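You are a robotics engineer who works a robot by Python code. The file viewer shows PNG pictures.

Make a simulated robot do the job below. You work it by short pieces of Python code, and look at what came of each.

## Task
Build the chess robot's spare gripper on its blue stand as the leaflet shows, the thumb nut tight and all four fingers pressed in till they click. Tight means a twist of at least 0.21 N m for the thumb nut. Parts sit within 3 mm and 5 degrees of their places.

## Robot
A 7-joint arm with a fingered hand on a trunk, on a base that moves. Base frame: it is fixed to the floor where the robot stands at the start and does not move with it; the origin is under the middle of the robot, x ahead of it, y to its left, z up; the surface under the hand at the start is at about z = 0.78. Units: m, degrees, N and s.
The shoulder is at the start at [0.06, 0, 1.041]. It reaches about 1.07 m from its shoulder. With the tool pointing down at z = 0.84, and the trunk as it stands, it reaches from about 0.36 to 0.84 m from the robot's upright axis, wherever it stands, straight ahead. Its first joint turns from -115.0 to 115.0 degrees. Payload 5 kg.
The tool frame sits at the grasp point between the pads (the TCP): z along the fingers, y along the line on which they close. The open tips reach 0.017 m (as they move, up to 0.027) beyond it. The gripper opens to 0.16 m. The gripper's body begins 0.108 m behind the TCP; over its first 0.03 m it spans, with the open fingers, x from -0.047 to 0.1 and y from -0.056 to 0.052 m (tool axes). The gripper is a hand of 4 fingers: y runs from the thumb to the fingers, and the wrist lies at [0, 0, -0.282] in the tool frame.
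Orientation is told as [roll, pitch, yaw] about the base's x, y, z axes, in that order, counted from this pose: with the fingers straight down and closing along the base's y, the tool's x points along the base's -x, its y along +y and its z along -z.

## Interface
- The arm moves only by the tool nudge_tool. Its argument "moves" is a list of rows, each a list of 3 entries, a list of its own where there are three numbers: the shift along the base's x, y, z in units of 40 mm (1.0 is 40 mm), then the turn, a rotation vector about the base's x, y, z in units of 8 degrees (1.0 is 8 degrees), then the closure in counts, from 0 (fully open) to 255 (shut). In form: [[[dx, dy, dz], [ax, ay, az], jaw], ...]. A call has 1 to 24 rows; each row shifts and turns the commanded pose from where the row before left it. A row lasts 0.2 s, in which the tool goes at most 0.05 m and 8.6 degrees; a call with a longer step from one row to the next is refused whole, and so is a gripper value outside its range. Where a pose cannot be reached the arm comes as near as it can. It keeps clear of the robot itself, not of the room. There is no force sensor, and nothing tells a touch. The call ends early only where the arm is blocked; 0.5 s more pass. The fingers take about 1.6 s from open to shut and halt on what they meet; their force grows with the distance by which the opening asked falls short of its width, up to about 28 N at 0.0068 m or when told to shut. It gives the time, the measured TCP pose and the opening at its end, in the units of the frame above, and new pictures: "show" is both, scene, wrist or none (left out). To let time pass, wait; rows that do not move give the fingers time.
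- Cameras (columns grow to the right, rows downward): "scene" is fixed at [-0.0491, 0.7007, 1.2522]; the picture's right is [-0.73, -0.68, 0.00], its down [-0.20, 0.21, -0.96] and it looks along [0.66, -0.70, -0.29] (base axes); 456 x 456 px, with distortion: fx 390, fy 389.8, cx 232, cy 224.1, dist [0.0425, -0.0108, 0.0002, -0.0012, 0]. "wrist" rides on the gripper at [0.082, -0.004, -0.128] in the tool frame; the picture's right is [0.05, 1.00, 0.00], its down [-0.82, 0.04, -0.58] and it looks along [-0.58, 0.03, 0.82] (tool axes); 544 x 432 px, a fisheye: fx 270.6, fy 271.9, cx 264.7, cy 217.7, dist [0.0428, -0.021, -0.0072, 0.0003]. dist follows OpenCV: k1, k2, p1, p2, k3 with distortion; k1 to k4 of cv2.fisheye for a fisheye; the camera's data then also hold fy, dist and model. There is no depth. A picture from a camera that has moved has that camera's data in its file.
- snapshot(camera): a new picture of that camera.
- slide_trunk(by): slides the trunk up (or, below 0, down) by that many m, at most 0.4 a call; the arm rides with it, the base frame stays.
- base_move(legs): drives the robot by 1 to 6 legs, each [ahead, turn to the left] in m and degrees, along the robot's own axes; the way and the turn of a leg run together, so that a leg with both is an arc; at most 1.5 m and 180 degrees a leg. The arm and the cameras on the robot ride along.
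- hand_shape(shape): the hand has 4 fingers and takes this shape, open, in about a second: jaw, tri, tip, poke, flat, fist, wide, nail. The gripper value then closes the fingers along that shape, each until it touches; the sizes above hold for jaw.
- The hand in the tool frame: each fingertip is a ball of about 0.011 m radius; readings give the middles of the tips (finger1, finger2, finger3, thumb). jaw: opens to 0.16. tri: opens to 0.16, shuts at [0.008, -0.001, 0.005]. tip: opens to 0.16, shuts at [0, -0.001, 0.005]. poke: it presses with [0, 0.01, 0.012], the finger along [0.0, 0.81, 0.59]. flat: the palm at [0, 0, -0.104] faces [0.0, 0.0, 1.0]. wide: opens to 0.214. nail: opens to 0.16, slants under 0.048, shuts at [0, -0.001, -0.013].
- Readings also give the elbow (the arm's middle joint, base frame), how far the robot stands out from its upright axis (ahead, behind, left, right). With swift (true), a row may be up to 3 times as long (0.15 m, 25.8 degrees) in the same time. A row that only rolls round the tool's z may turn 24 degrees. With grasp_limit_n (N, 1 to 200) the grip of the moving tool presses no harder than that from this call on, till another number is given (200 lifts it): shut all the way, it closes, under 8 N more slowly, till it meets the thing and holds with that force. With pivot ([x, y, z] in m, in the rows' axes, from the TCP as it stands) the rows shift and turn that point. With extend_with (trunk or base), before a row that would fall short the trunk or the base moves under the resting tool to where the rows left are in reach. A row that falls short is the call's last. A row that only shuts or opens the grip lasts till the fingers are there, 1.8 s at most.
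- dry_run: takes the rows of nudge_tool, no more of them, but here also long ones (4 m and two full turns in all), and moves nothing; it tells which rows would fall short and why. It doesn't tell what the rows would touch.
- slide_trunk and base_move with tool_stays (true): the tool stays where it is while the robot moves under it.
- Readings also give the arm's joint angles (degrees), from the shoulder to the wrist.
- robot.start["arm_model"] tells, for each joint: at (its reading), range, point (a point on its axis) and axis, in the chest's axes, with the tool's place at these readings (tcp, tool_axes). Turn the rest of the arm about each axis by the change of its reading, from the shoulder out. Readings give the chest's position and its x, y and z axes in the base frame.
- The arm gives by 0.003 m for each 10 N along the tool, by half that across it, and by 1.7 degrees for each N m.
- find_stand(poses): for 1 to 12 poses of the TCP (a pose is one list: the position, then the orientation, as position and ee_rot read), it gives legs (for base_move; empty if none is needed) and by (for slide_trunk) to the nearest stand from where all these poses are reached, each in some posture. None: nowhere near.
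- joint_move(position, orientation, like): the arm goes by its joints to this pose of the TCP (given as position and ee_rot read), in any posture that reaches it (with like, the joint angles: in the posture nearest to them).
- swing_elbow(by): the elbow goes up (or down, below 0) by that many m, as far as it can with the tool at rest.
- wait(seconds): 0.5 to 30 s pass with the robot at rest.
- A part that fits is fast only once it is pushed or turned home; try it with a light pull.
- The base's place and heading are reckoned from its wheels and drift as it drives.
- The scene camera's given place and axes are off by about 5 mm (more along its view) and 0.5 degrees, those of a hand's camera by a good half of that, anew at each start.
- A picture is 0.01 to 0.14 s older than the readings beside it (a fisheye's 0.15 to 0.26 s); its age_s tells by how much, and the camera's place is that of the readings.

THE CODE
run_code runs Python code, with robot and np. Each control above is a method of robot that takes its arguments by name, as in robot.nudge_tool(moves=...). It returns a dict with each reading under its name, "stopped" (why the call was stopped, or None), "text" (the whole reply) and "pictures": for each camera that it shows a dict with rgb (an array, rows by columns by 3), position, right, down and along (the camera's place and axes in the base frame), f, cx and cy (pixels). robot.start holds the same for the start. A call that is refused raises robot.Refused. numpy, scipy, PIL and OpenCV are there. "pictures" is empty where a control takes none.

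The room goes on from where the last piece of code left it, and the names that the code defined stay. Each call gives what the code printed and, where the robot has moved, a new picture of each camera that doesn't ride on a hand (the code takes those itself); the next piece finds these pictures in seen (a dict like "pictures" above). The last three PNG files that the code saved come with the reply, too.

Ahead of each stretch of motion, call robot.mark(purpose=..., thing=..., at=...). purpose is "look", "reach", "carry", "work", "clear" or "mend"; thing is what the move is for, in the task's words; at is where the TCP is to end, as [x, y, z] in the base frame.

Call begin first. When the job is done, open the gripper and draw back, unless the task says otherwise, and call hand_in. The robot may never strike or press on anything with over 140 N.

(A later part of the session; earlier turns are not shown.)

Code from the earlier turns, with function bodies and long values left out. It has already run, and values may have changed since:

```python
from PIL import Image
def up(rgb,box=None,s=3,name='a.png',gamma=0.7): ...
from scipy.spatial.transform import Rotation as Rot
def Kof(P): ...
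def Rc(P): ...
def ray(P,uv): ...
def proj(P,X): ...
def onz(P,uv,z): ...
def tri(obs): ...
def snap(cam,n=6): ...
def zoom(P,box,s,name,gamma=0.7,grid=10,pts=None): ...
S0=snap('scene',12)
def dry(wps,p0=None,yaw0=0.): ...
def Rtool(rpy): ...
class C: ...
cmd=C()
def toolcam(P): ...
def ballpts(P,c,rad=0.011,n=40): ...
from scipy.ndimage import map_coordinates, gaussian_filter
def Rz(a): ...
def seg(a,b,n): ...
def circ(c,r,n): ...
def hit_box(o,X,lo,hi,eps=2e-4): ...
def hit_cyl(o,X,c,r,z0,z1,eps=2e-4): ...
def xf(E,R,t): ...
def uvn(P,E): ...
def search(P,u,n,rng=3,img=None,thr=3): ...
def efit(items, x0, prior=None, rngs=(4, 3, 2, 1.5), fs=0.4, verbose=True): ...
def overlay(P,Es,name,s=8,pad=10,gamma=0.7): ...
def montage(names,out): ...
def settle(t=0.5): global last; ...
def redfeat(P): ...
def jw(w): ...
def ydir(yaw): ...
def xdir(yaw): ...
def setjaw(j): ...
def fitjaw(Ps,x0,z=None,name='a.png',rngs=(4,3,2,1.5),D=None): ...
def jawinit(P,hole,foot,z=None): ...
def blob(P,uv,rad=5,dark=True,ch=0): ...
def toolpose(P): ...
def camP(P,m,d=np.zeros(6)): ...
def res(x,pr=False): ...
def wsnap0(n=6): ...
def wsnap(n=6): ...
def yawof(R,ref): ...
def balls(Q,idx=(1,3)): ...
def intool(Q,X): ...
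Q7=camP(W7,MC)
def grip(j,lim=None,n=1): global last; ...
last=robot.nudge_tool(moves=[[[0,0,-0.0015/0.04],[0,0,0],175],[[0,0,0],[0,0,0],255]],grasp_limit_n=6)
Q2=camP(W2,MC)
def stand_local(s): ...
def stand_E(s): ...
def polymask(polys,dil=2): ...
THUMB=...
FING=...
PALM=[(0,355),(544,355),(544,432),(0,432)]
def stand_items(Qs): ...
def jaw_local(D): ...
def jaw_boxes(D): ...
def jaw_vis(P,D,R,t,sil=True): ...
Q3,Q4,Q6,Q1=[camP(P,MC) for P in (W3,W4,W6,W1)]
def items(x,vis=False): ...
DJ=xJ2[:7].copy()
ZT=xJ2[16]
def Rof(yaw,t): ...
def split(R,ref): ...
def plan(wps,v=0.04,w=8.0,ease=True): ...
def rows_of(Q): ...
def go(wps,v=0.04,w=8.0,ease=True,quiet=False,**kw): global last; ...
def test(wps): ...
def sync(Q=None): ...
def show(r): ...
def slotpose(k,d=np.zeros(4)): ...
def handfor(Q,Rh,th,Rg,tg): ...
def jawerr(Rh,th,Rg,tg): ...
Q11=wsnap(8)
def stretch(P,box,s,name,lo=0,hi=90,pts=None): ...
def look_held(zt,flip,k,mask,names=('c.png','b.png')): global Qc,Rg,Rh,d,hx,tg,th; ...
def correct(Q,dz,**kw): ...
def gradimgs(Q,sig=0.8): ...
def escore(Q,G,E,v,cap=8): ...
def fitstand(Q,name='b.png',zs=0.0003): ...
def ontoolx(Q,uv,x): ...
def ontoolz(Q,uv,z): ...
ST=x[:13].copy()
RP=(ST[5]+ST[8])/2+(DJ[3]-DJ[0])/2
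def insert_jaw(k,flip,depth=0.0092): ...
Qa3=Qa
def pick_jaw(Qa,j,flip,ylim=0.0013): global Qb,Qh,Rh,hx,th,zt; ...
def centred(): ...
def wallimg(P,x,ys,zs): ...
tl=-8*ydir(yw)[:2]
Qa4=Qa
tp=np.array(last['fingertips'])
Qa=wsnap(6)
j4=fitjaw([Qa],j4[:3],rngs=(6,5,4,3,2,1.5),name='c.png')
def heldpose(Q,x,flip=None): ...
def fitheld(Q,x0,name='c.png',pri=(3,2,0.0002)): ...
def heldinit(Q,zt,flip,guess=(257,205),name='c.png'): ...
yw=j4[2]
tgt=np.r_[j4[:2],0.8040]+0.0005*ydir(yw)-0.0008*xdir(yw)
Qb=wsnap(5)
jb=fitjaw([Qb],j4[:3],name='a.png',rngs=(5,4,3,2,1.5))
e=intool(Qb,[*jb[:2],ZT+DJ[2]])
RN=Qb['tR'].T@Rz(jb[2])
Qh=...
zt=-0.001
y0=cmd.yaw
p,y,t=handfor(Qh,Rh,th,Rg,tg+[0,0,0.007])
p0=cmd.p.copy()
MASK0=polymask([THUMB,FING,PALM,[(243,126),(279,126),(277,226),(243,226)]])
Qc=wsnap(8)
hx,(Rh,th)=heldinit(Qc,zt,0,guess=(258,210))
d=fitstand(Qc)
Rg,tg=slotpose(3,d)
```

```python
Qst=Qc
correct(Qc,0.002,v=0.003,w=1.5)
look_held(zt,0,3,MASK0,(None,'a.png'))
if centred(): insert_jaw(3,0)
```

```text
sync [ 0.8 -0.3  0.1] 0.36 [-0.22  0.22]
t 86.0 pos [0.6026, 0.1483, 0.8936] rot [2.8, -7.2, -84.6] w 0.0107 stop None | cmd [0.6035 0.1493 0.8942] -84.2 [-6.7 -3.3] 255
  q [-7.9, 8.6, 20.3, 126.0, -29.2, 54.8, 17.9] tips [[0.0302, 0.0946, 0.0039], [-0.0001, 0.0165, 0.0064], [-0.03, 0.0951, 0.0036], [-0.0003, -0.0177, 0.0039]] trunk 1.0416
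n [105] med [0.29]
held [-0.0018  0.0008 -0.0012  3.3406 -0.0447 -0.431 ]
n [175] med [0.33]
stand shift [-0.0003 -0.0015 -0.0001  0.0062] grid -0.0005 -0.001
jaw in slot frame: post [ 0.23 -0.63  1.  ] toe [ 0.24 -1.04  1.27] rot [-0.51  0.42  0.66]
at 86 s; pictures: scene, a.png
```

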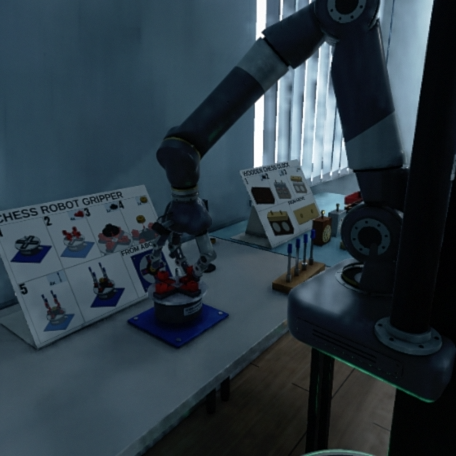

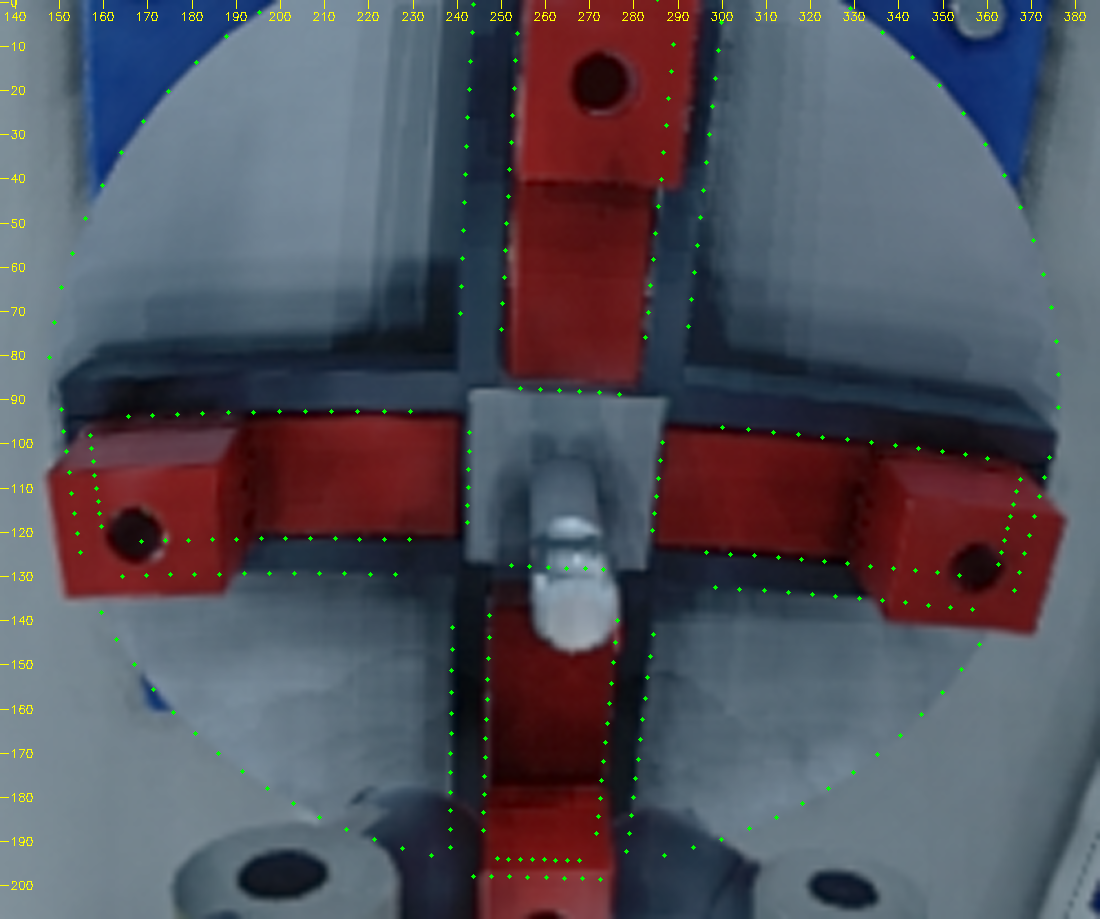

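```python
insert_jaw(3,0,depth=0.0088)
```

```text
t 87.0 pos [0.6028, 0.1496, 0.8872] rot [2.9, -7.1, -84.6] w 0.0108 stop None | cmd [0.6038 0.1495 0.8844] -84.2 [-6.7 -3.3] 255
  q [-8.1, 9.4, 20.2, 126.4, -29.4, 53.4, 19.0] tips [[0.0302, 0.0946, 0.0039], [-0.0001, 0.0165, 0.0064], [-0.03, 0.0951, 0.0036], [-0.0003, -0.0177, 0.0039]] trunk 1.0417
n [94] med [0.34]
held [-0.0019  0.0008 -0.0011  3.1946 -0.0898  0.1568]
n [160] med [0.32]
stand shift [ 0.     -0.0014  0.0001 -0.1034] grid -0.0 -0.0015
jaw in slot frame: post [-0.47 -0.32 -5.7 ] toe [-0.47 -0.5  -5.43] rot [-0.19  0.44  0.29]
at 87 s; pictures: scene, c.png, b.png
```

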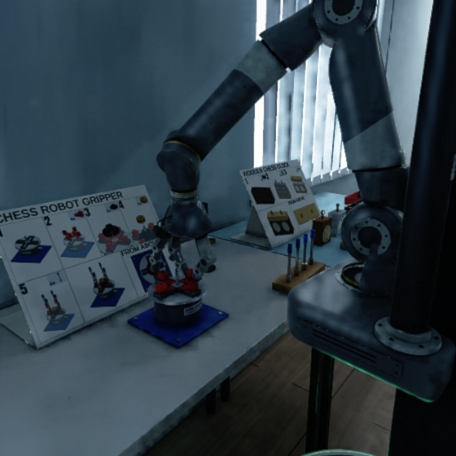

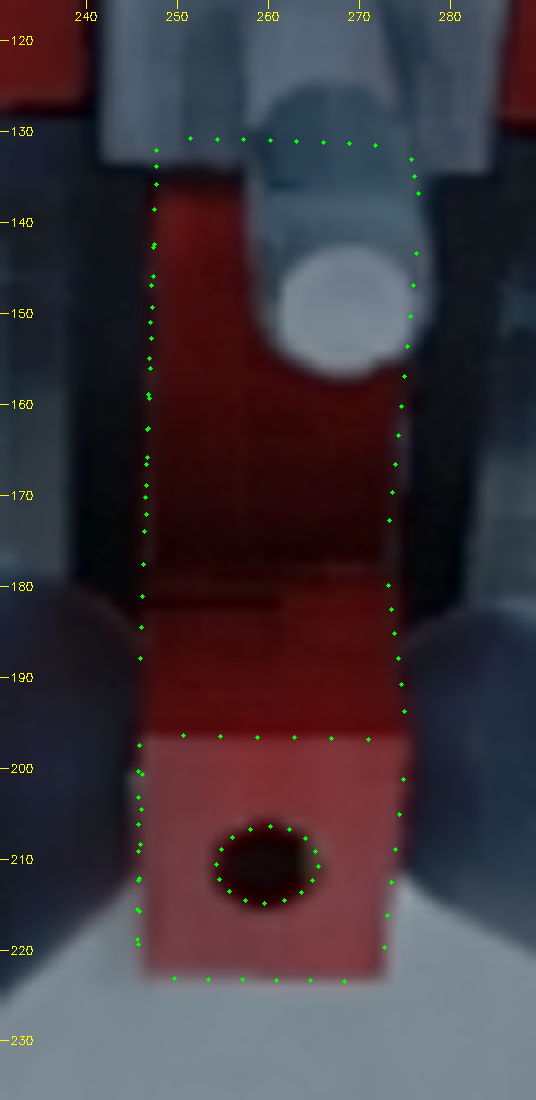

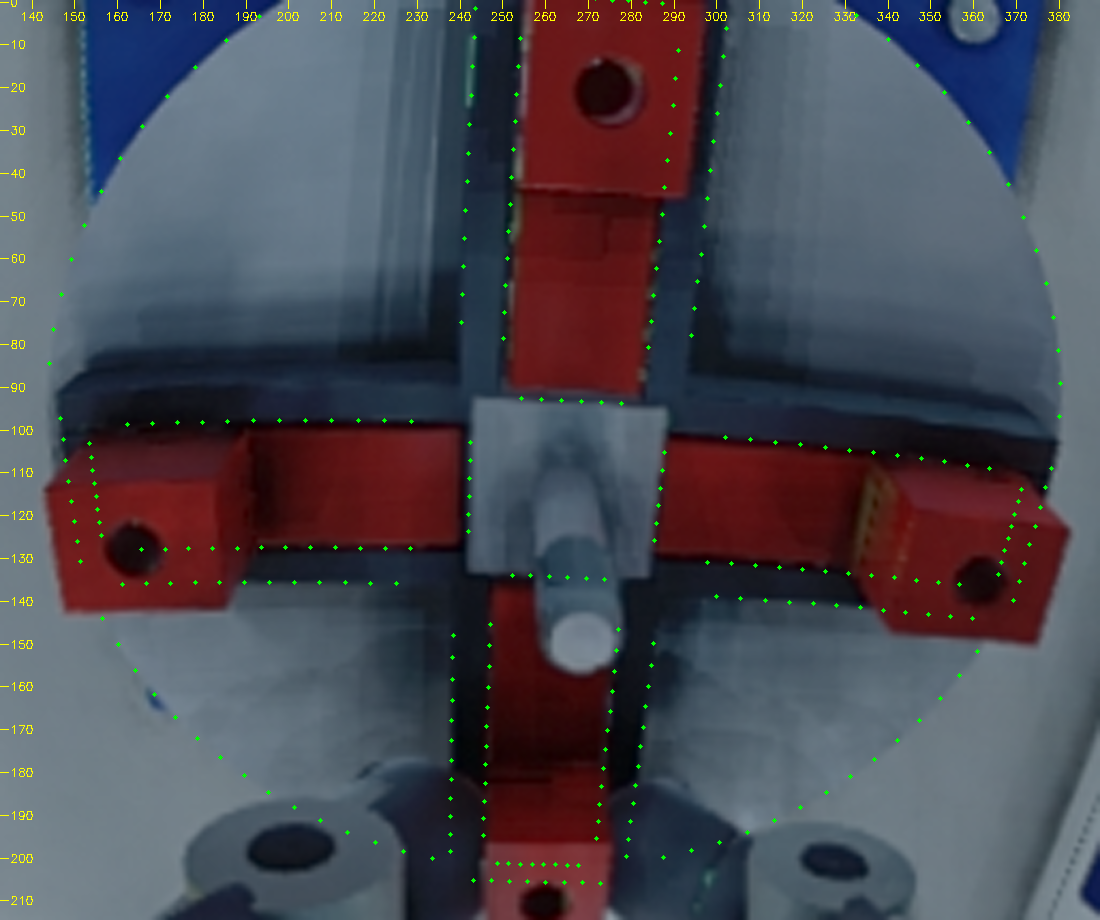

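```python
robot.mark(purpose='clear',thing='red jaw 4',at=[0.603,0.15,0.93])
grip(jw(0.046)); Qr=wsnap(6); zoom(Qr,(130,0,400,250),4,'a.png')
d=fitstand(Qr,None)
hs=[blob(Qr,u,r) for u,r in [((361,140),9),((274,24),11),((163,131),9)]]
for k,u in enumerate(hs): print(k,u,onz(Qr,[u],ST[3]+d[2]+0.0185)[0]-np.r_[ST[:2]+d[:2],0])
e=proj(Qr,slotpose(3,d)[1]+[0,0,0.0185])[0]; u=blob(Qr,e,9); print(3,e,u,onz(Qr,[u],ST[3]+d[2]+0.0185)[0]-np.r_[ST[:2]+d[:2],0])
stretch(Q7,(385,90,475,190),6,'t0.png',0,70); stretch(Qa3,(395,15,485,115),6,'t1.png',0,70); stretch(Q3,(185,240,265,310),6,'t2.png',0,70); montage(['t0.png','t1.png','t2.png'],'b.png')
zoom(Qa4,(80,95,140,155),9,'t0.png'); zoom(Qa3,(245,245,305,305),9,'t1.png'); zoom(S0,(165,260,190,295),15,'t2.png'); montage(['t0.png','t1.png','t2.png'],'c.png')
zoom(Qr,(130,0,400,250),4,'a.png'); Image.open('b.png').save('b.png')
```

```text
t 88.7 pos [0.6033, 0.1491, 0.8855] rot [2.8, -7.1, -84.6] w 0.0455 stop None | cmd [0.6038 0.1495 0.8844] -84.2 [-6.7 -3.3] 182
  q [-8.1, 9.6, 20.1, 126.5, -29.5, 53.3, 19.1] tips [[0.0298, 0.1238, -0.0137], [0.0006, 0.0343, 0.0074], [-0.0299, 0.1242, -0.0158], [-0.0002, -0.0362, 0.0043]] trunk 1.0416
n [215] med [0.34]
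stand shift [ 0.0009 -0.0014  0.0009  0.0925] grid 0.001 -0.0015
0 (np.float64(364.5976571053189), np.float64(137.46136882605177)) [0.0472 0.0042 0.8861]
1 (np.float64(276.14807842225053), np.float64(20.254897244926028)) [-0.0046  0.0485  0.8861]
2 (np.float64(163.63428381962623), np.float64(129.82849364791346)) [-0.0485 -0.0046  0.8861]
3 [262.0093 209.844 ] (np.float64(260.76292240056495), np.float64(210.22573554277787)) [ 0.0036 -0.0483  0.8861]
at 89 s; pictures: scene, c.png, a.png, b.png
```

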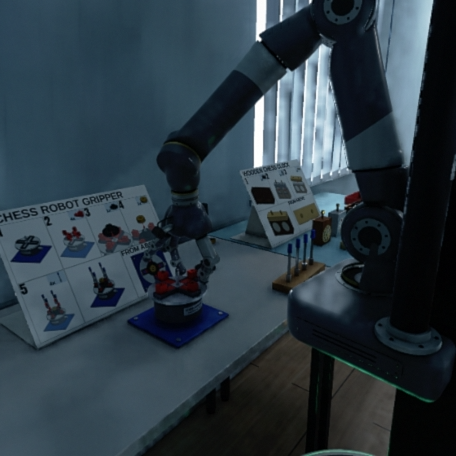

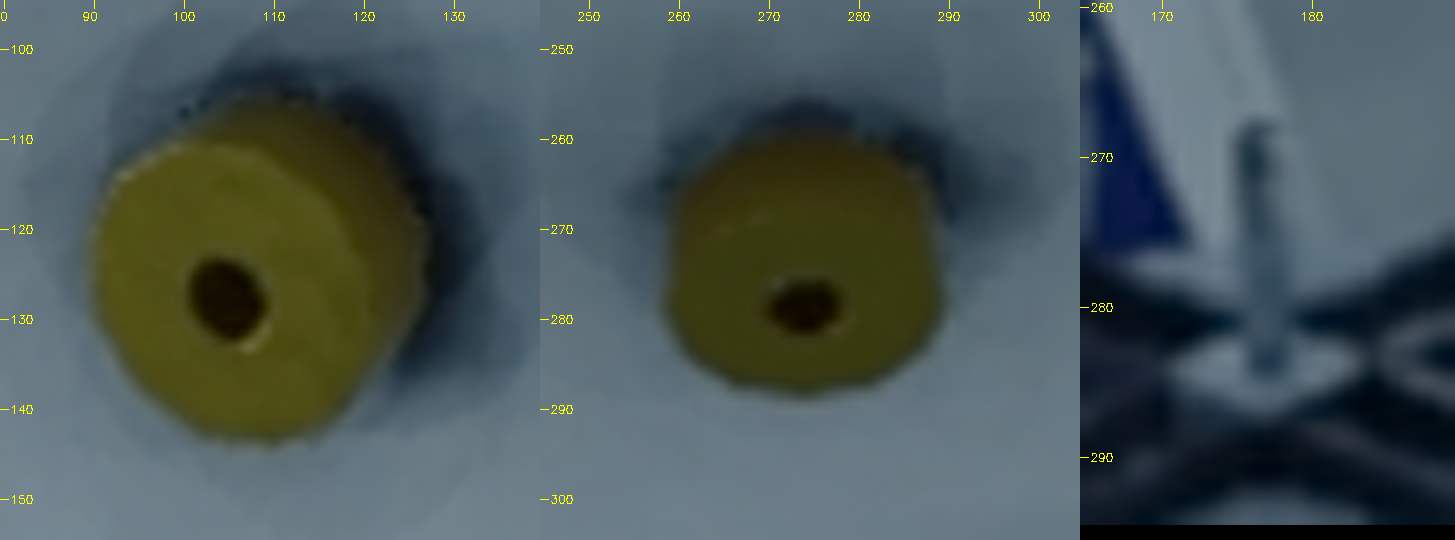

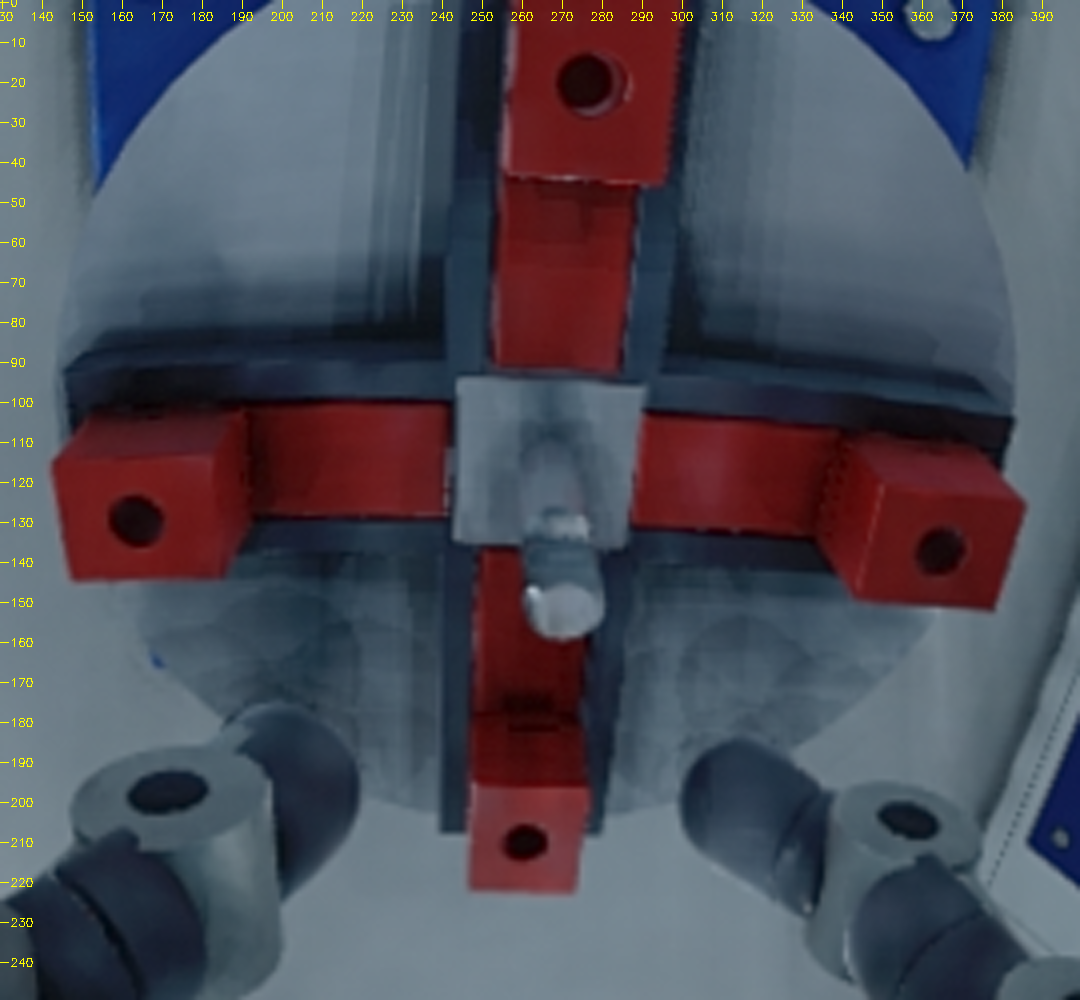

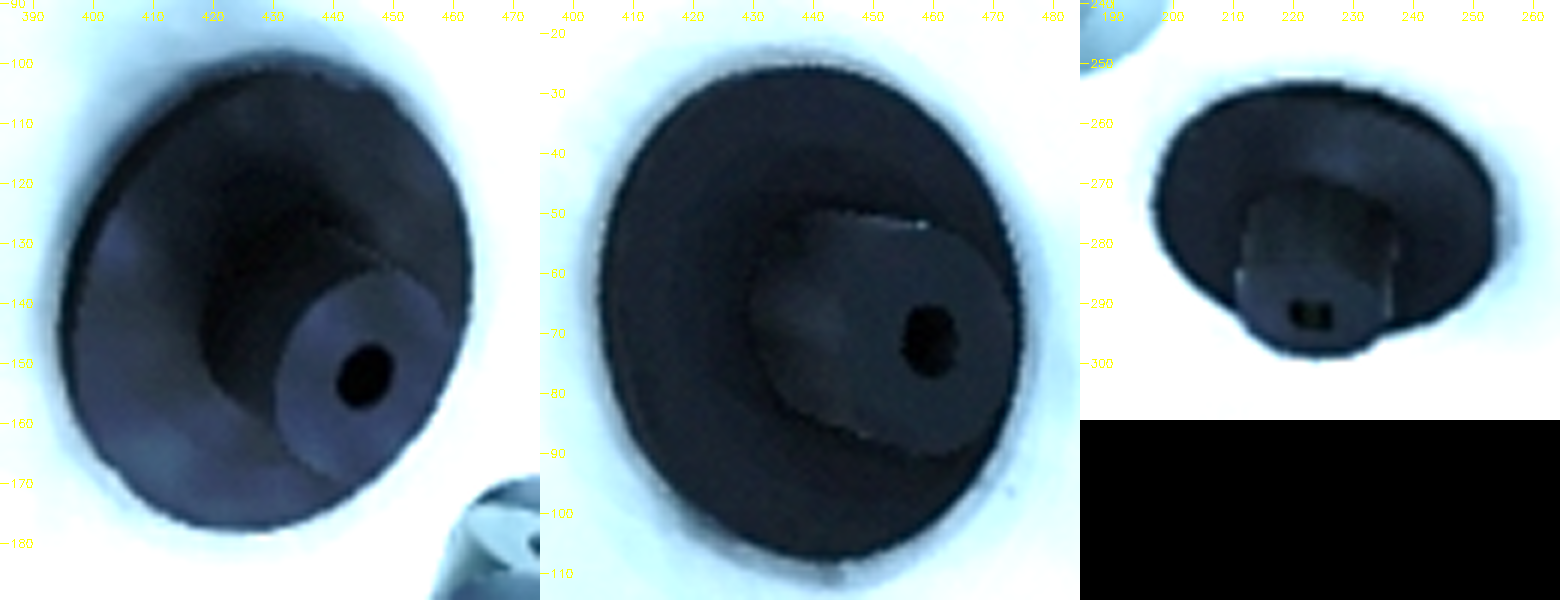

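```python
def rev_model(o,cyls,hole,n=48,top_all=True):
    # cyls: list of (r,z0,z1); returns edges and visibility for a camera at o (local frame)
    E=[];kind=[]
    for r,z0,z1 in cyls:
        E+=[circ((0,0,z1),r,n),circ((0,0,z0),r,n)]; kind+=[1]*n+[0]*n
        dxy=np.hypot(o[0],o[1]); a=np.arctan2(o[1],o[0]); b=np.arccos(np.clip(r/max(dxy,1e-9),-1,1))
        for s in (1,-1):
            p=np.array([r*np.cos(a+s*b),r*np.sin(a+s*b)]); E.append(seg((*p,z0),(*p,z1),6)); kind+=[2]*6
    if hole: E.append(circ((0,0,hole[1]),hole[0],20)); kind+=[3]*20
    return np.vstack(E),np.array(kind)
def rev_vis(o,E,kind,cyls,inner=True):
    X=E[:,:3]; occ=lambda X,e: np.any([hit_cyl(o,X,(0,0),*c,eps=e) for c in cyls],0)
    v=~occ(X,3e-5); n=np.cross(X-o,E[:,3:]); n/=np.linalg.norm(n,axis=1,keepdims=True); far=lambda X:o+(X-o)*2
    s=occ(far(X+n*1e-4),0)^occ(far(X-n*1e-4),0)
    ztop=max(c[2] for c in cyls)
    return v&(s|(kind==3)|((kind==1)&(X[:,2]>ztop-1e-6)&inner))
def rev_item(P,R,t,cyls,hole,vis,inner=True):
    o=R.T@(P['position']-t); E,k=rev_model(o,cyls,hole)
    return rev_vis(o,E,k,cyls,inner) if vis else (P,xf(E,R,t))
I3=np.eye(3)
def fit_rev(Qs,mk,D0,c0,name,rngs=(3,2,1.5,1.2)):
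    nd=len(D0)
    def items(x,vis=False):
        cy,h=mk(x[:nd]); return [rev_item(Q,I3,np.r_[x[nd:nd+2],ZT]+x[nd+2+3*i:nd+5+3*i],cy,h,vis) for i,Q in enumerate(Qs)]
    x,sd=efit(items,np.r_[D0,c0,np.zeros(3*len(Qs))],prior=lambda x:x[nd+2:]/0.0007,rngs=rngs); print(x[:nd+2],sd[:nd+2],x[nd+2:].reshape(-1,3))
    L=items(x);Vv=items(x,True)
    for i in range(len(Qs)): overlay(L[i][0],[L[i][1][Vv[i]]],f't{i}.png',s=5,gamma=0.5)
    montage([f't{i}.png' for i in range(len(Qs))],name); return x[:nd],x[nd:nd+2]
mkdisc=lambda D:([(D[0],0,D[1]),(D[2],D[1],D[3])],(D[4],D[3]))
mknut=lambda D:([(D[0],0,D[1])],(D[2],D[1]))
Q2n={k:v for k,v in Q2.items() if k!='mask'}
DD,cD=fit_rev([Q7,Qa3,Q3,Q2n,Q4],mkdisc,[0.029,0.004,0.0115,0.0255,0.0035],[0.7769,-0.0528],'a.png')
hN,_=tri([(Qa4,(104.8,127.7)),(Qa3,(274,278.6))]); print(hN,_)
DN,cN=fit_rev([Qa4,Qa3,Q1],mknut,[0.0135,hN[2]-ZT,0.0033],hN[:2],'b.png')
Image.open('a.png').save('a.png')
print('stud',tri([(Qst,(263.5,137.5)),(Qr,(270.3,152)),(Q11,(257.5,272)),(Q2,(452,167))]))
```

```text
n [112, 96, 108, 106, 117] med [0.08, 0.13, 0.12, 0.13, 0.09]
[ 0.0328  0.006   0.0138  0.026   0.0044  0.7768 -0.0528] [0.0001 0.0002 0.     0.0001 0.     0.0004 0.0003] [[-0.0001  0.0005  0.0002]
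 [ 0.0003  0.0004  0.001 ]
 [ 0.0004 -0.     -0.0003]
 [-0.0007 -0.0003 -0.0002]
 [ 0.0001 -0.0006 -0.0014]]
[ 0.9412 -0.2331  0.7877] [array([-0.1,  0.1]), array([ 0.1, -0.1])]
n [102, 93, 87] med [0.18, 0.17, 0.1]
[ 0.0159  0.0116  0.0042  0.9399 -0.2321] [0.0001 0.0002 0.0001 0.0005 0.0004] [[ 0.0004 -0.0001  0.0002]
 [-0.     -0.0008  0.0002]
 [-0.0004  0.0008 -0.0002]]
stud (array([0.6004, 0.1969, 0.9061]), [array([ 0.8, -0.6]), array([ 0.7, -3.4]), array([2.4, 1.3]), array([0.1, 0. ])])
at 89 s; pictures: t1.png, t2.png, b.png
```

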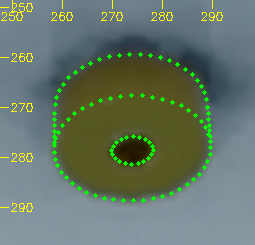

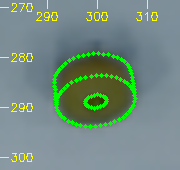

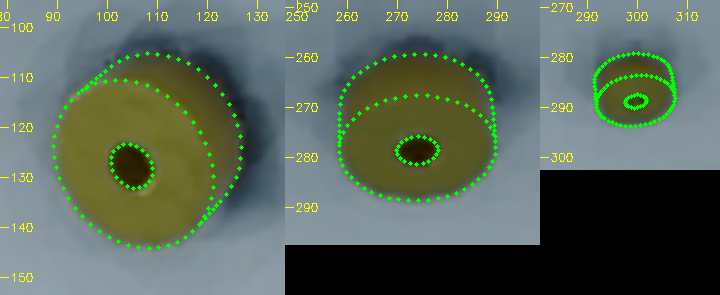

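```python
JO=np.zeros((4,3)); JH=0.0185
def jaw_in_stand(k,JO):
    a=90*k; return Rz(a+JO[k,2]), Rz(a)@np.array([RP+JO[k,0],JO[k,1],0])
def post_local(JO,JH):
    a,w,H,Lf,hf,a1,hr=DJ; w=w/2; z=ST[3]+JH
    e=np.vstack([seg((-a1,w,z),(a,w,z),8),seg((-a1,-w,z),(a,-w,z),8),seg((a,-w,z),(a,w,z),8),seg((-a1,-w,z),(-a1,w,z),8),circ((0,0,z),hr,16)])
    return np.vstack([xf(e,*jaw_in_stand(k,JO)) for k in range(4)])
def full_items(Q,d,JO,JH,vis=False,extra=(),hub=False):
    s=ST.copy(); R=Rz(s[2]+d[3]); t=np.r_[s[:2],0]+d[:3]
    if len(d)>4: 
        Rt=Rot.from_rotvec(np.radians([d[4],d[5],0])).as_matrix(); c=np.array([0,0,s[3]]); t=t+c-Rt@c; R=Rt@R
    L=np.vstack([stand_local(s),post_local(JO,JH)])
    if not vis: return (Q,xf(L,R,t))
    s[2]+=d[3]; v=np.r_[stand_items([Q])(np.r_[s,d[:3]],True)[0],np.ones(192,bool)]; o=R.T@(Q['position']-t)
    for k in range(4):
        v[70*k:70*k+32]=False
        if not hub: v[70*k+64:70*k+70]=False
        Rk,tk=jaw_in_stand(k,JO); v[:370]&=~hit_box(Rk.T@(o-tk),(L[:370,:3]-tk)@Rk,(-DJ[5]-.001,-.009,s[3]-.005),(DJ[0]+.001,.009,s[3]+JH+.001))
    for c in extra: v&=~hit_cyl(o,L[:,:3],(0,0),*c)
    return v
Qr.pop('mask',None)
d0=d.copy(); Qr['mask']=polymask([[(222,195),(215,178),(195,172),(150,190),(140,220),(60,230),(60,360),(200,300)],[(297,195),(310,180),(375,192),(420,230),(420,360),(320,300)]])
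Qst['mask']=MASK0; dst=np.array([0.0006,-0.0017,-0.0006,0])
def items(x,vis=False):
    jo=x[:12].reshape(4,3); return [full_items(Q,x[13+4*i:17+4*i],jo,x[12],vis,extra=[(0.0045,0.86,0.908)],hub=True) for i,Q in enumerate((Qr,Qst))]
x,sd=efit(items,np.r_[-0.0008,0,0,0.0005,0,0,0.0005,0,0,0,-0.0005,0,JH,d0,dst],prior=lambda x:np.r_[(x[:12].reshape(4,3)/[0.001,0.0005,0.7]).ravel(),(x[12]-0.0185)/0.001,x[[15,19]]/0.0006],rngs=(2.5,2,1.5,1.2))
JO=x[:12].reshape(4,3); JH=x[12]; print(JO,JH,x[13:])
overlay(Qr,[items(x)[0][1][items(x,True)[0]]],'a.png')
# stud tip
def items2(y,vis=False):
    out=[]
    for Q,dd in ((Qr,x[13:17]),(Qst,x[17:21])):
        out.append(rev_item(Q,I3,np.r_[ST[:2]+y[2:4],0]+dd[:3],[(y[0],0.893,y[1])],None,vis,inner=False))
        if vis: E=items2(y)[len(out)-1][1]; out[-1]&=E[:,2]>0.8945
    return out
for Q in (Qr,Qst): Q['m0']=Q.pop('mask')
y,sd=efit(items2,[0.004,0.905,0,0],prior=lambda y:y[2:]/0.0002,rngs=(4,3,2,1.5)); print(y)
for i in range(2): overlay(items2(y)[i][0],[items2(y)[i][1][items2(y,True)[i]]],f't{i}.png',s=14)
montage(['t0.png','t1.png'],'b.png'); Image.open('a.png').save('a.png')
```

```text
n [301, 245] med [0.25, 0.24]
[[-0.0007  0.0004  0.0328]
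 [ 0.0006 -0.     -0.2997]
 [ 0.0005 -0.      0.2424]
 [ 0.0001 -0.0006 -0.0643]] 0.018585948017308538 [ 0.0009 -0.0016  0.001   0.1552  0.0007 -0.0016 -0.0006  0.0868]
n [41, 37] med [0.17, 0.21]
[0.0039 0.9049 0.     0.0001]
at 89 s; pictures: t1.png, b.png, a.png
```

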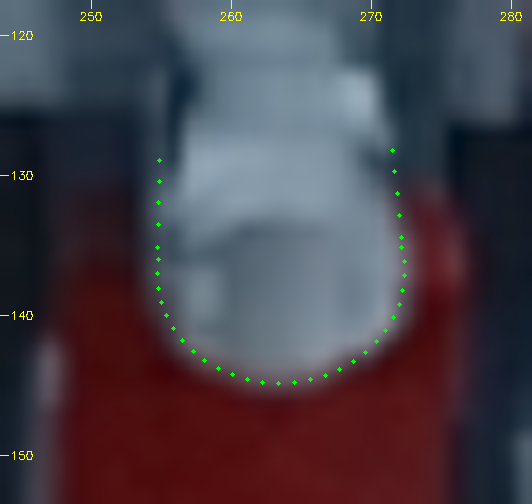

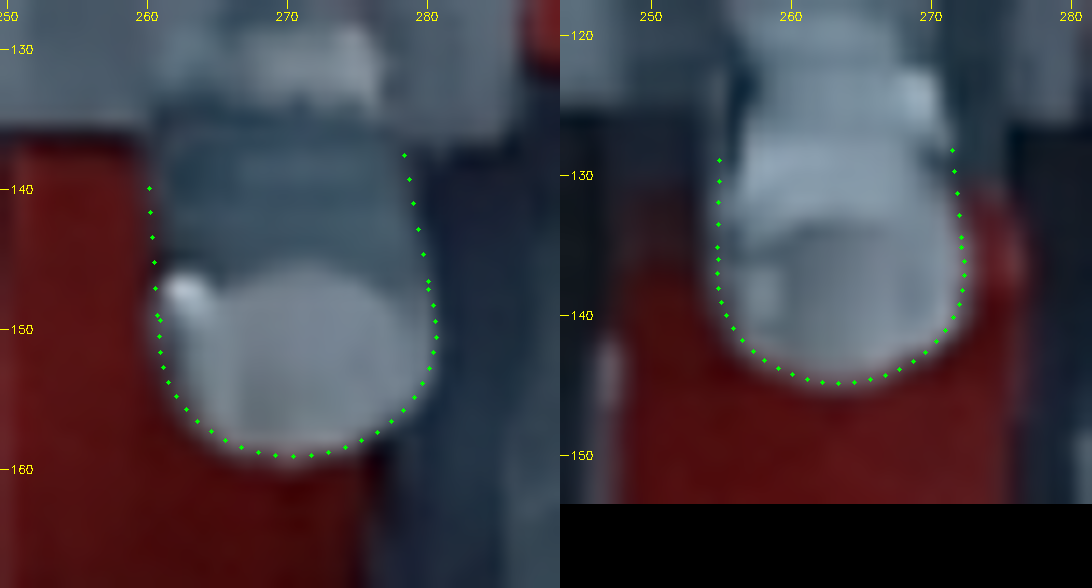

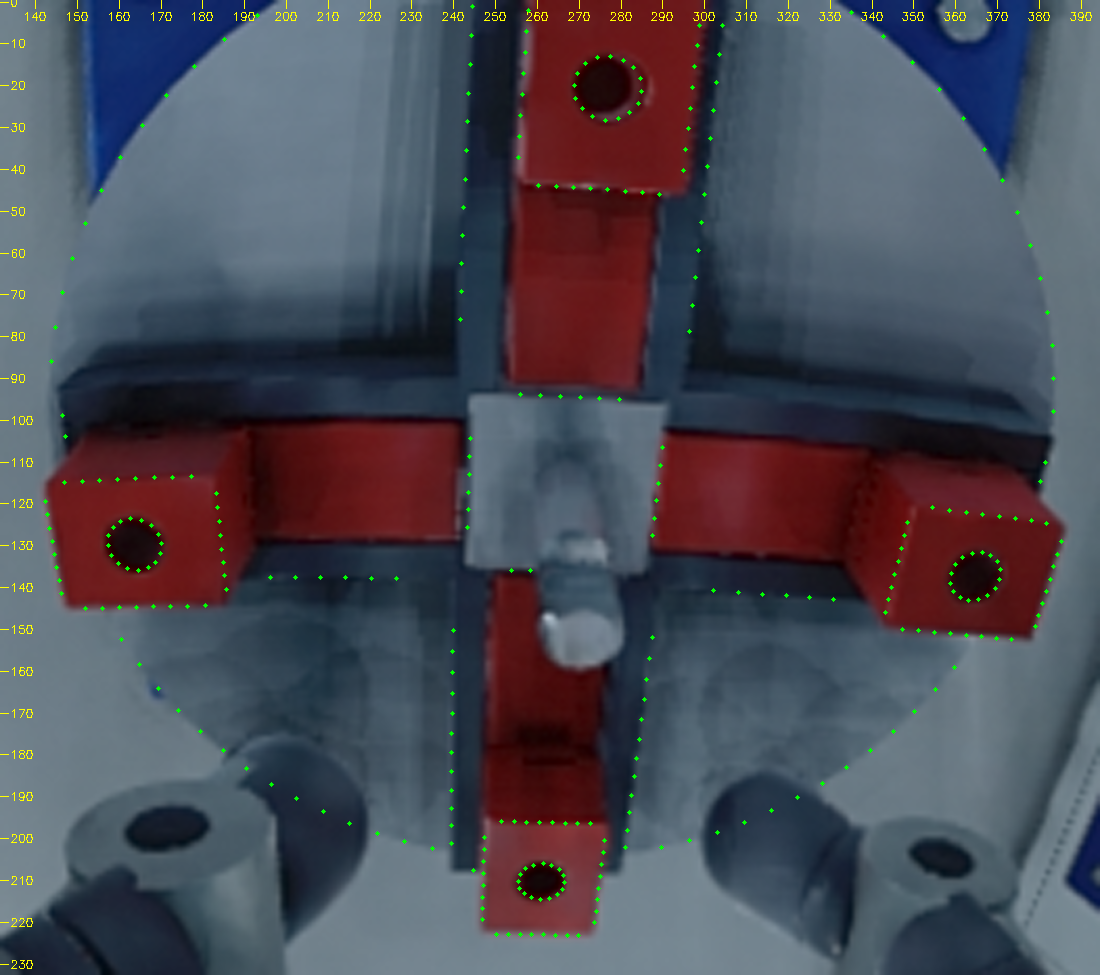

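```python
sync(Qr); p=cmd.p.copy(); yw=-72; tgt=np.r_[cD,0.8017]
robot.mark(purpose='reach',thing='black disc',at=[float(a) for a in tgt])
go([(p+[0,-0.003,0.03],None,None),([0.615,0.09,0.935],None,None,[-3,-1.5]),([0.67,-0.055,0.91],-80,None,[0,0]),(tgt+[-0.012,-0.004,0.06],yw,None),(tgt+[0,0,0.04],yw,None)],v=0.04)
tp=np.array(last['fingertips']); settle(); print('tips moved',np.abs(np.array(last['fingertips'])-tp).max(1))
def fit_on_table(Q,mk,D,c0,name='c.png',gamma=0.5,rngs=(6,4,3,2,1.5)):
    cy,h=mk(D)
    def items(x,vis=False): return [rev_item(Q,I3,np.r_[x[:2],x[2]],cy,h,vis)]
    x,sd=efit(items,np.r_[c0,ZT],prior=lambda x:[(x[2]-ZT)/0.0006],rngs=rngs)
    if name: overlay(Q,[items(x)[0][1][items(x,True)[0]]],name,gamma=gamma)
    print('on table',x,'top in tool',intool(Q,x+[0,0,h[1]])); return x
Qa=wsnap(6); xd=fit_on_table(Qa,mkdisc,DD,cD); zoom(Qa,(0,0,544,432),2,'b.png',grid=20,pts=balls(Qa))
```

```text
sync [-1.2  0.1  1. ] -0.18 [-0.09 -0.18]
t 91.4 pos [0.7776, -0.0535, 0.8405] rot [-0.1, 0.1, -72.0] w 0.0455 stop None | cmd [ 0.7768 -0.0528  0.8417] -72.0 [0. 0.] 182
  q [11.4, 31.2, 7.6, 100.3, -20.3, 57.1, -34.9] tips [[0.0298, 0.1244, -0.015], [0.0006, 0.0343, 0.0074], [-0.0299, 0.1242, -0.0158], [-0.0002, -0.0362, 0.0043]] trunk 1.0416
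t 91.9 pos [0.7775, -0.053, 0.8407] rot [0.0, 0.0, -72.1] w 0.0455 stop None | cmd [ 0.7768 -0.0528  0.8417] -72.0 [0. 0.] 182
  q [11.5, 31.1, 7.6, 100.5, -20.2, 56.8, -34.8] tips [[0.0298, 0.1244, -0.015], [0.0006, 0.0343, 0.0074], [-0.0299, 0.1242, -0.0158], [-0.0002, -0.0362, 0.0043]] trunk 1.0416
tips moved [0. 0. 0. 0.]
n [99] med [0.14]
on table [ 0.7774 -0.052   0.7777] top in tool [0.0009 0.0004 0.0374]
at 92 s; pictures: scene, c.png, b.png
```

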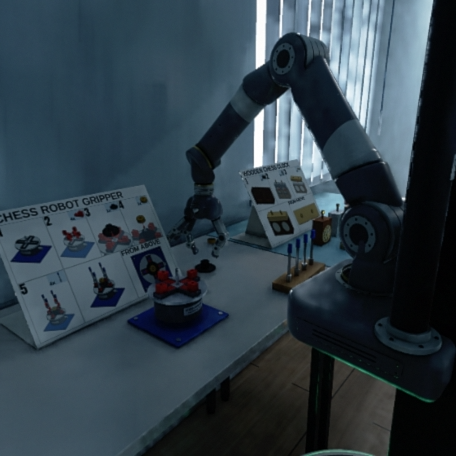

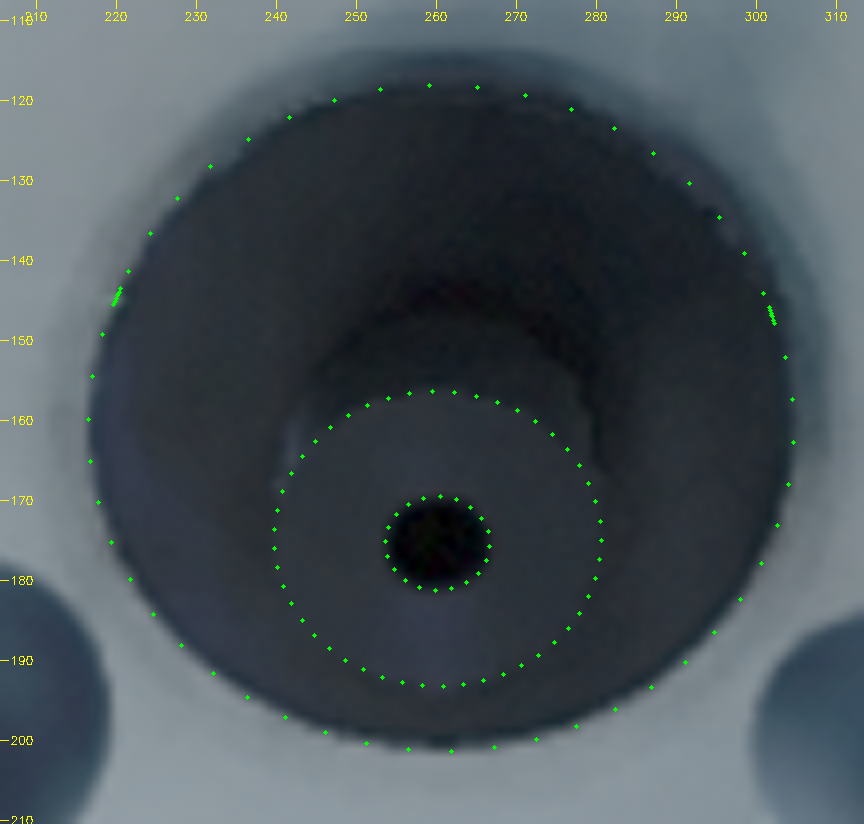

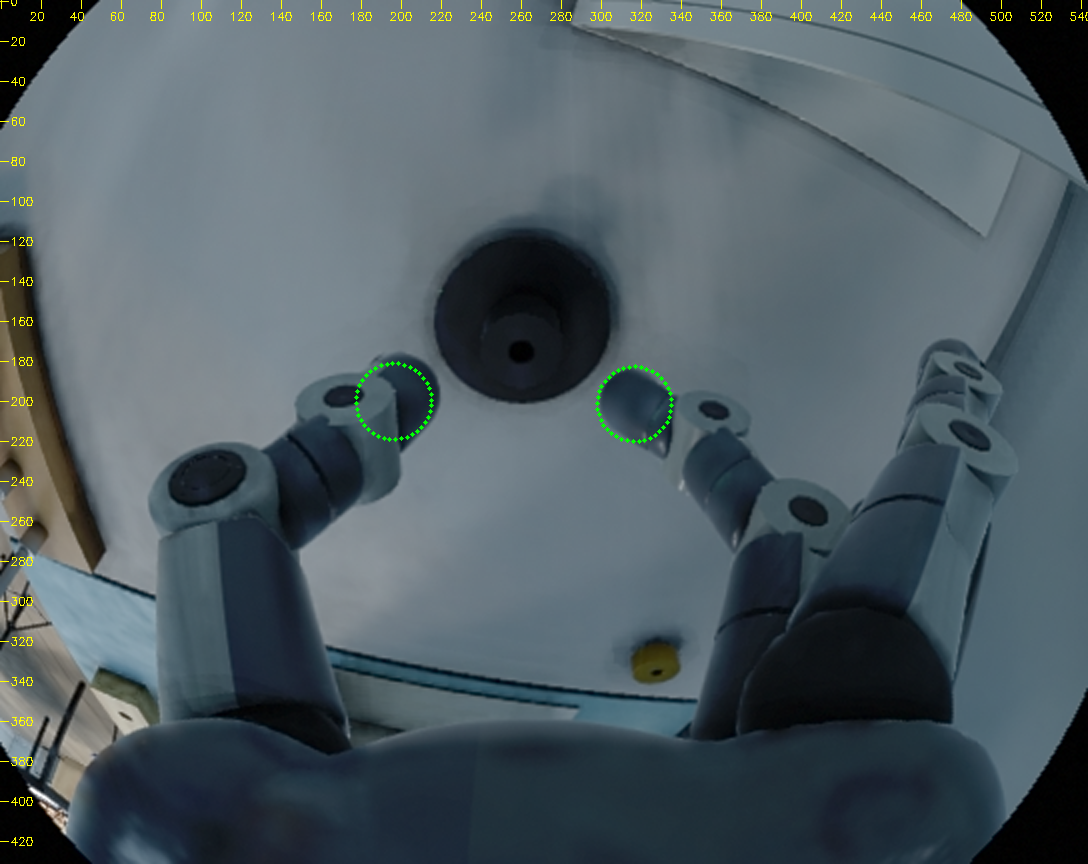

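```python
sync(Qa); tgt=np.r_[xd[:2],xd[2]+DD[3]-0.0007]
go([(tgt+[0,0,0.02],None,None,[0,0]),(tgt,None,None)],v=0.012)
def handmask(Q,dil=2):
    # closed-pinch outlines, shifted by the tips' readings
    du=lambda i,y0:int(round((Q['tips'][i][1]-y0)*1730))
    a,b=du(3,-0.0192),du(1,0.0153)
    T=[(u+(a if v<258 else a*0.7),v) for u,v in THUMB]; F=[(u+(b if u<365 and v<250 else b*0.6 if u<365 else 0),v) for u,v in FING]
    return polymask([T,F,PALM],dil)
Qb=wsnap(6); Qb['mask']=handmask(Qb); xb=fit_on_table(Qb,mkdisc,DD,xd[:2],name='a.png'); e=intool(Qb,xb+[0,0,DD[3]])
if abs(e[0])<0.0015 and abs(e[1])<0.002:
    grip(255,6); Qh=wsnap(6); zoom(Qh,(170,120,350,270),5,'b.png',pts=balls(Qh),gamma=0.5)
```

```text
sync [ 0.4 -0.2 -0.7] -0.04 [ 0.17 -0.06]
t 93.3 pos [0.7793, -0.0523, 0.8034] rot [0.0, 0.0, -72.1] w 0.0455 stop None | cmd [ 0.7774 -0.052   0.803 ] -72.0 [0. 0.] 182
  q [11.1, 34.6, 7.3, 101.1, -19.4, 51.9, -32.8] tips [[0.0298, 0.1244, -0.015], [0.0006, 0.0343, 0.0074], [-0.0299, 0.1242, -0.0158], [-0.0002, -0.0362, 0.0043]] trunk 1.0416
n [87] med [0.12]
on table [ 0.7766 -0.0519  0.7775] top in tool [ 0.0011 -0.0015 -0.0009]
t 94.2 pos [0.7795, -0.0523, 0.8032] rot [0.0, 0.0, -72.1] w 0.0363 stop None | cmd [ 0.7774 -0.052   0.803 ] -72.0 [0. 0.] 255
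  q [11.1, 34.7, 7.3, 101.1, -19.5, 52.0, -32.8] tips [[0.0308, 0.123, -0.0132], [0.0003, 0.0297, 0.0058], [-0.0302, 0.1232, -0.0129], [0.0003, -0.03, 0.0044]] trunk 1.0416
at 94 s; pictures: scene, a.png, b.png
```

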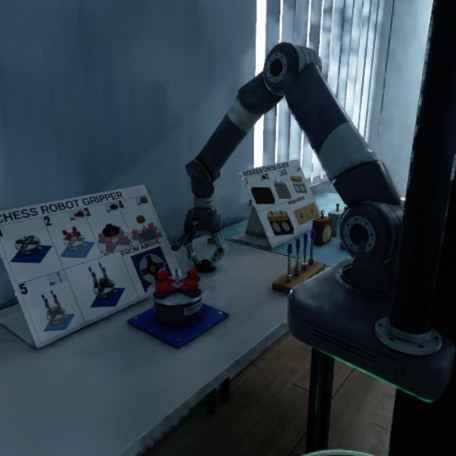

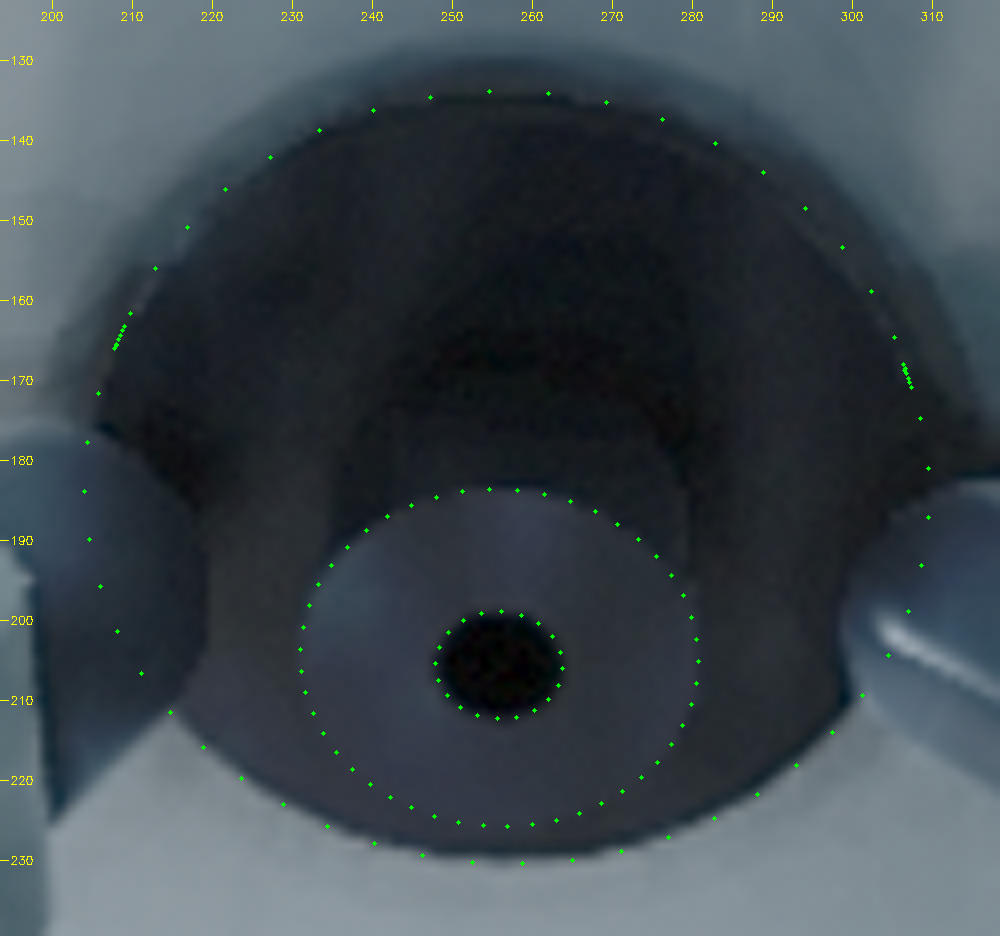

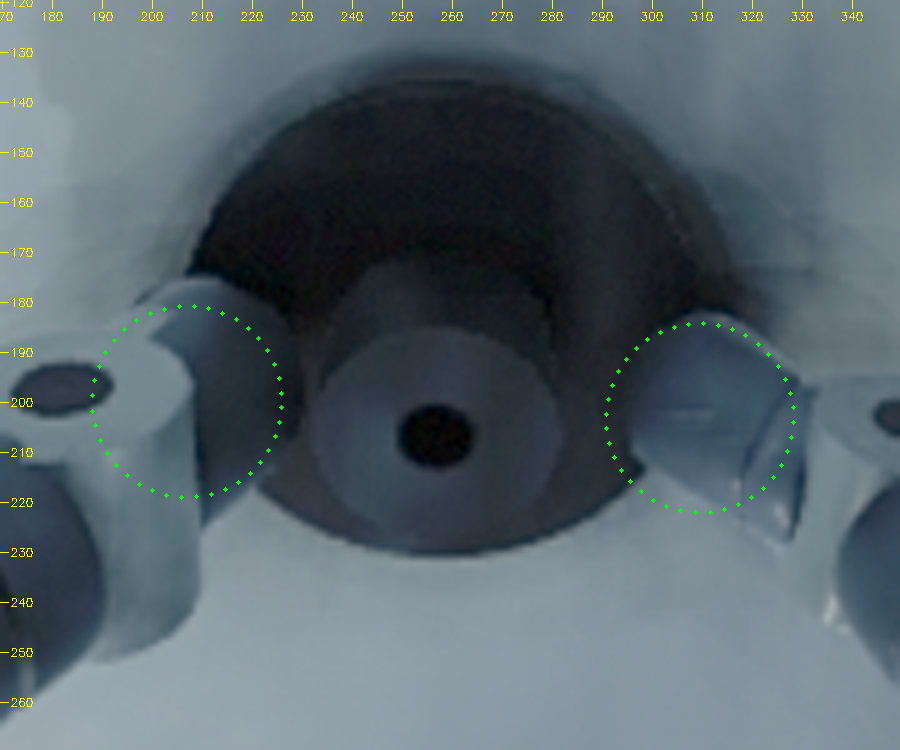

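```python
settle(1.0); Qh=wsnap(6); zoom(Qh,(170,120,350,270),5,'b.png',pts=balls(Qh),gamma=0.5)
```

```text
t 95.2 pos [0.7795, -0.0523, 0.8033] rot [0.0, 0.0, -72.1] w 0.0358 stop None | cmd [ 0.7774 -0.052   0.803 ] -72.0 [0. 0.] 255
  q [11.1, 34.7, 7.3, 101.1, -19.4, 51.9, -32.7] tips [[0.0295, 0.0997, 0.0017], [0.0008, 0.029, 0.0061], [-0.0306, 0.0986, 0.0039], [0.0003, -0.03, 0.0044]] trunk 1.0416
at 95 s; pictures: scene, b.png
```

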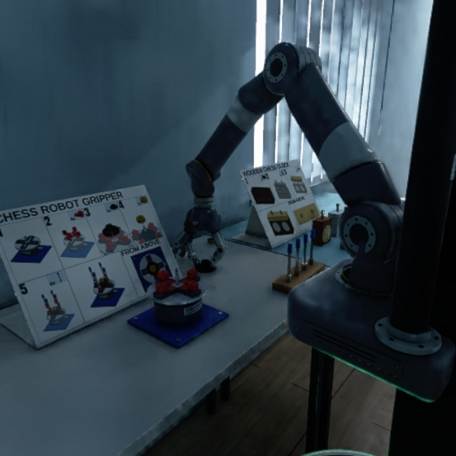

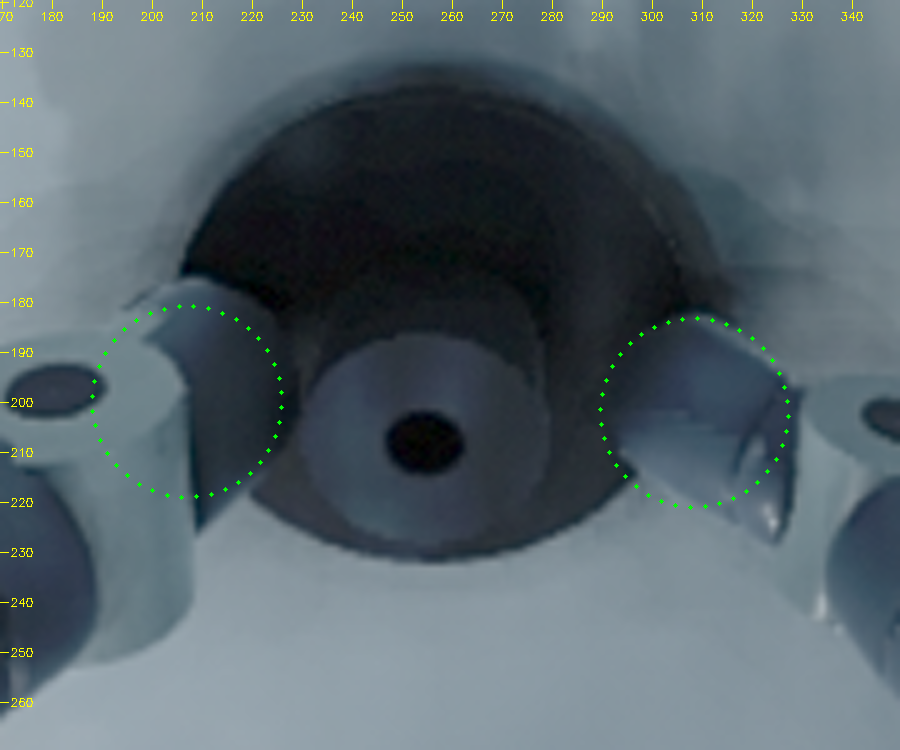

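```python
go([(cmd.p+[0,0,0.003],None,None)],quiet=True); settle(1.0)
Qh=wsnap(6); zoom(Qh,(170,120,350,270),5,'b.png',pts=balls(Qh),gamma=0.5)
```

```text
t 96.8 pos [0.7772, -0.0522, 0.8061] rot [0.0, 0.0, -72.1] w 0.0358 stop None | cmd [ 0.7774 -0.052   0.806 ] -72.0 [0. 0.] 255
  q [11.1, 34.3, 7.3, 101.3, -19.4, 52.2, -32.9] tips [[0.0296, 0.095, 0.0053], [0.0008, 0.029, 0.0061], [-0.03, 0.0932, 0.0044], [0.0003, -0.03, 0.0044]] trunk 1.0416
at 97 s; pictures: scene, b.png
```

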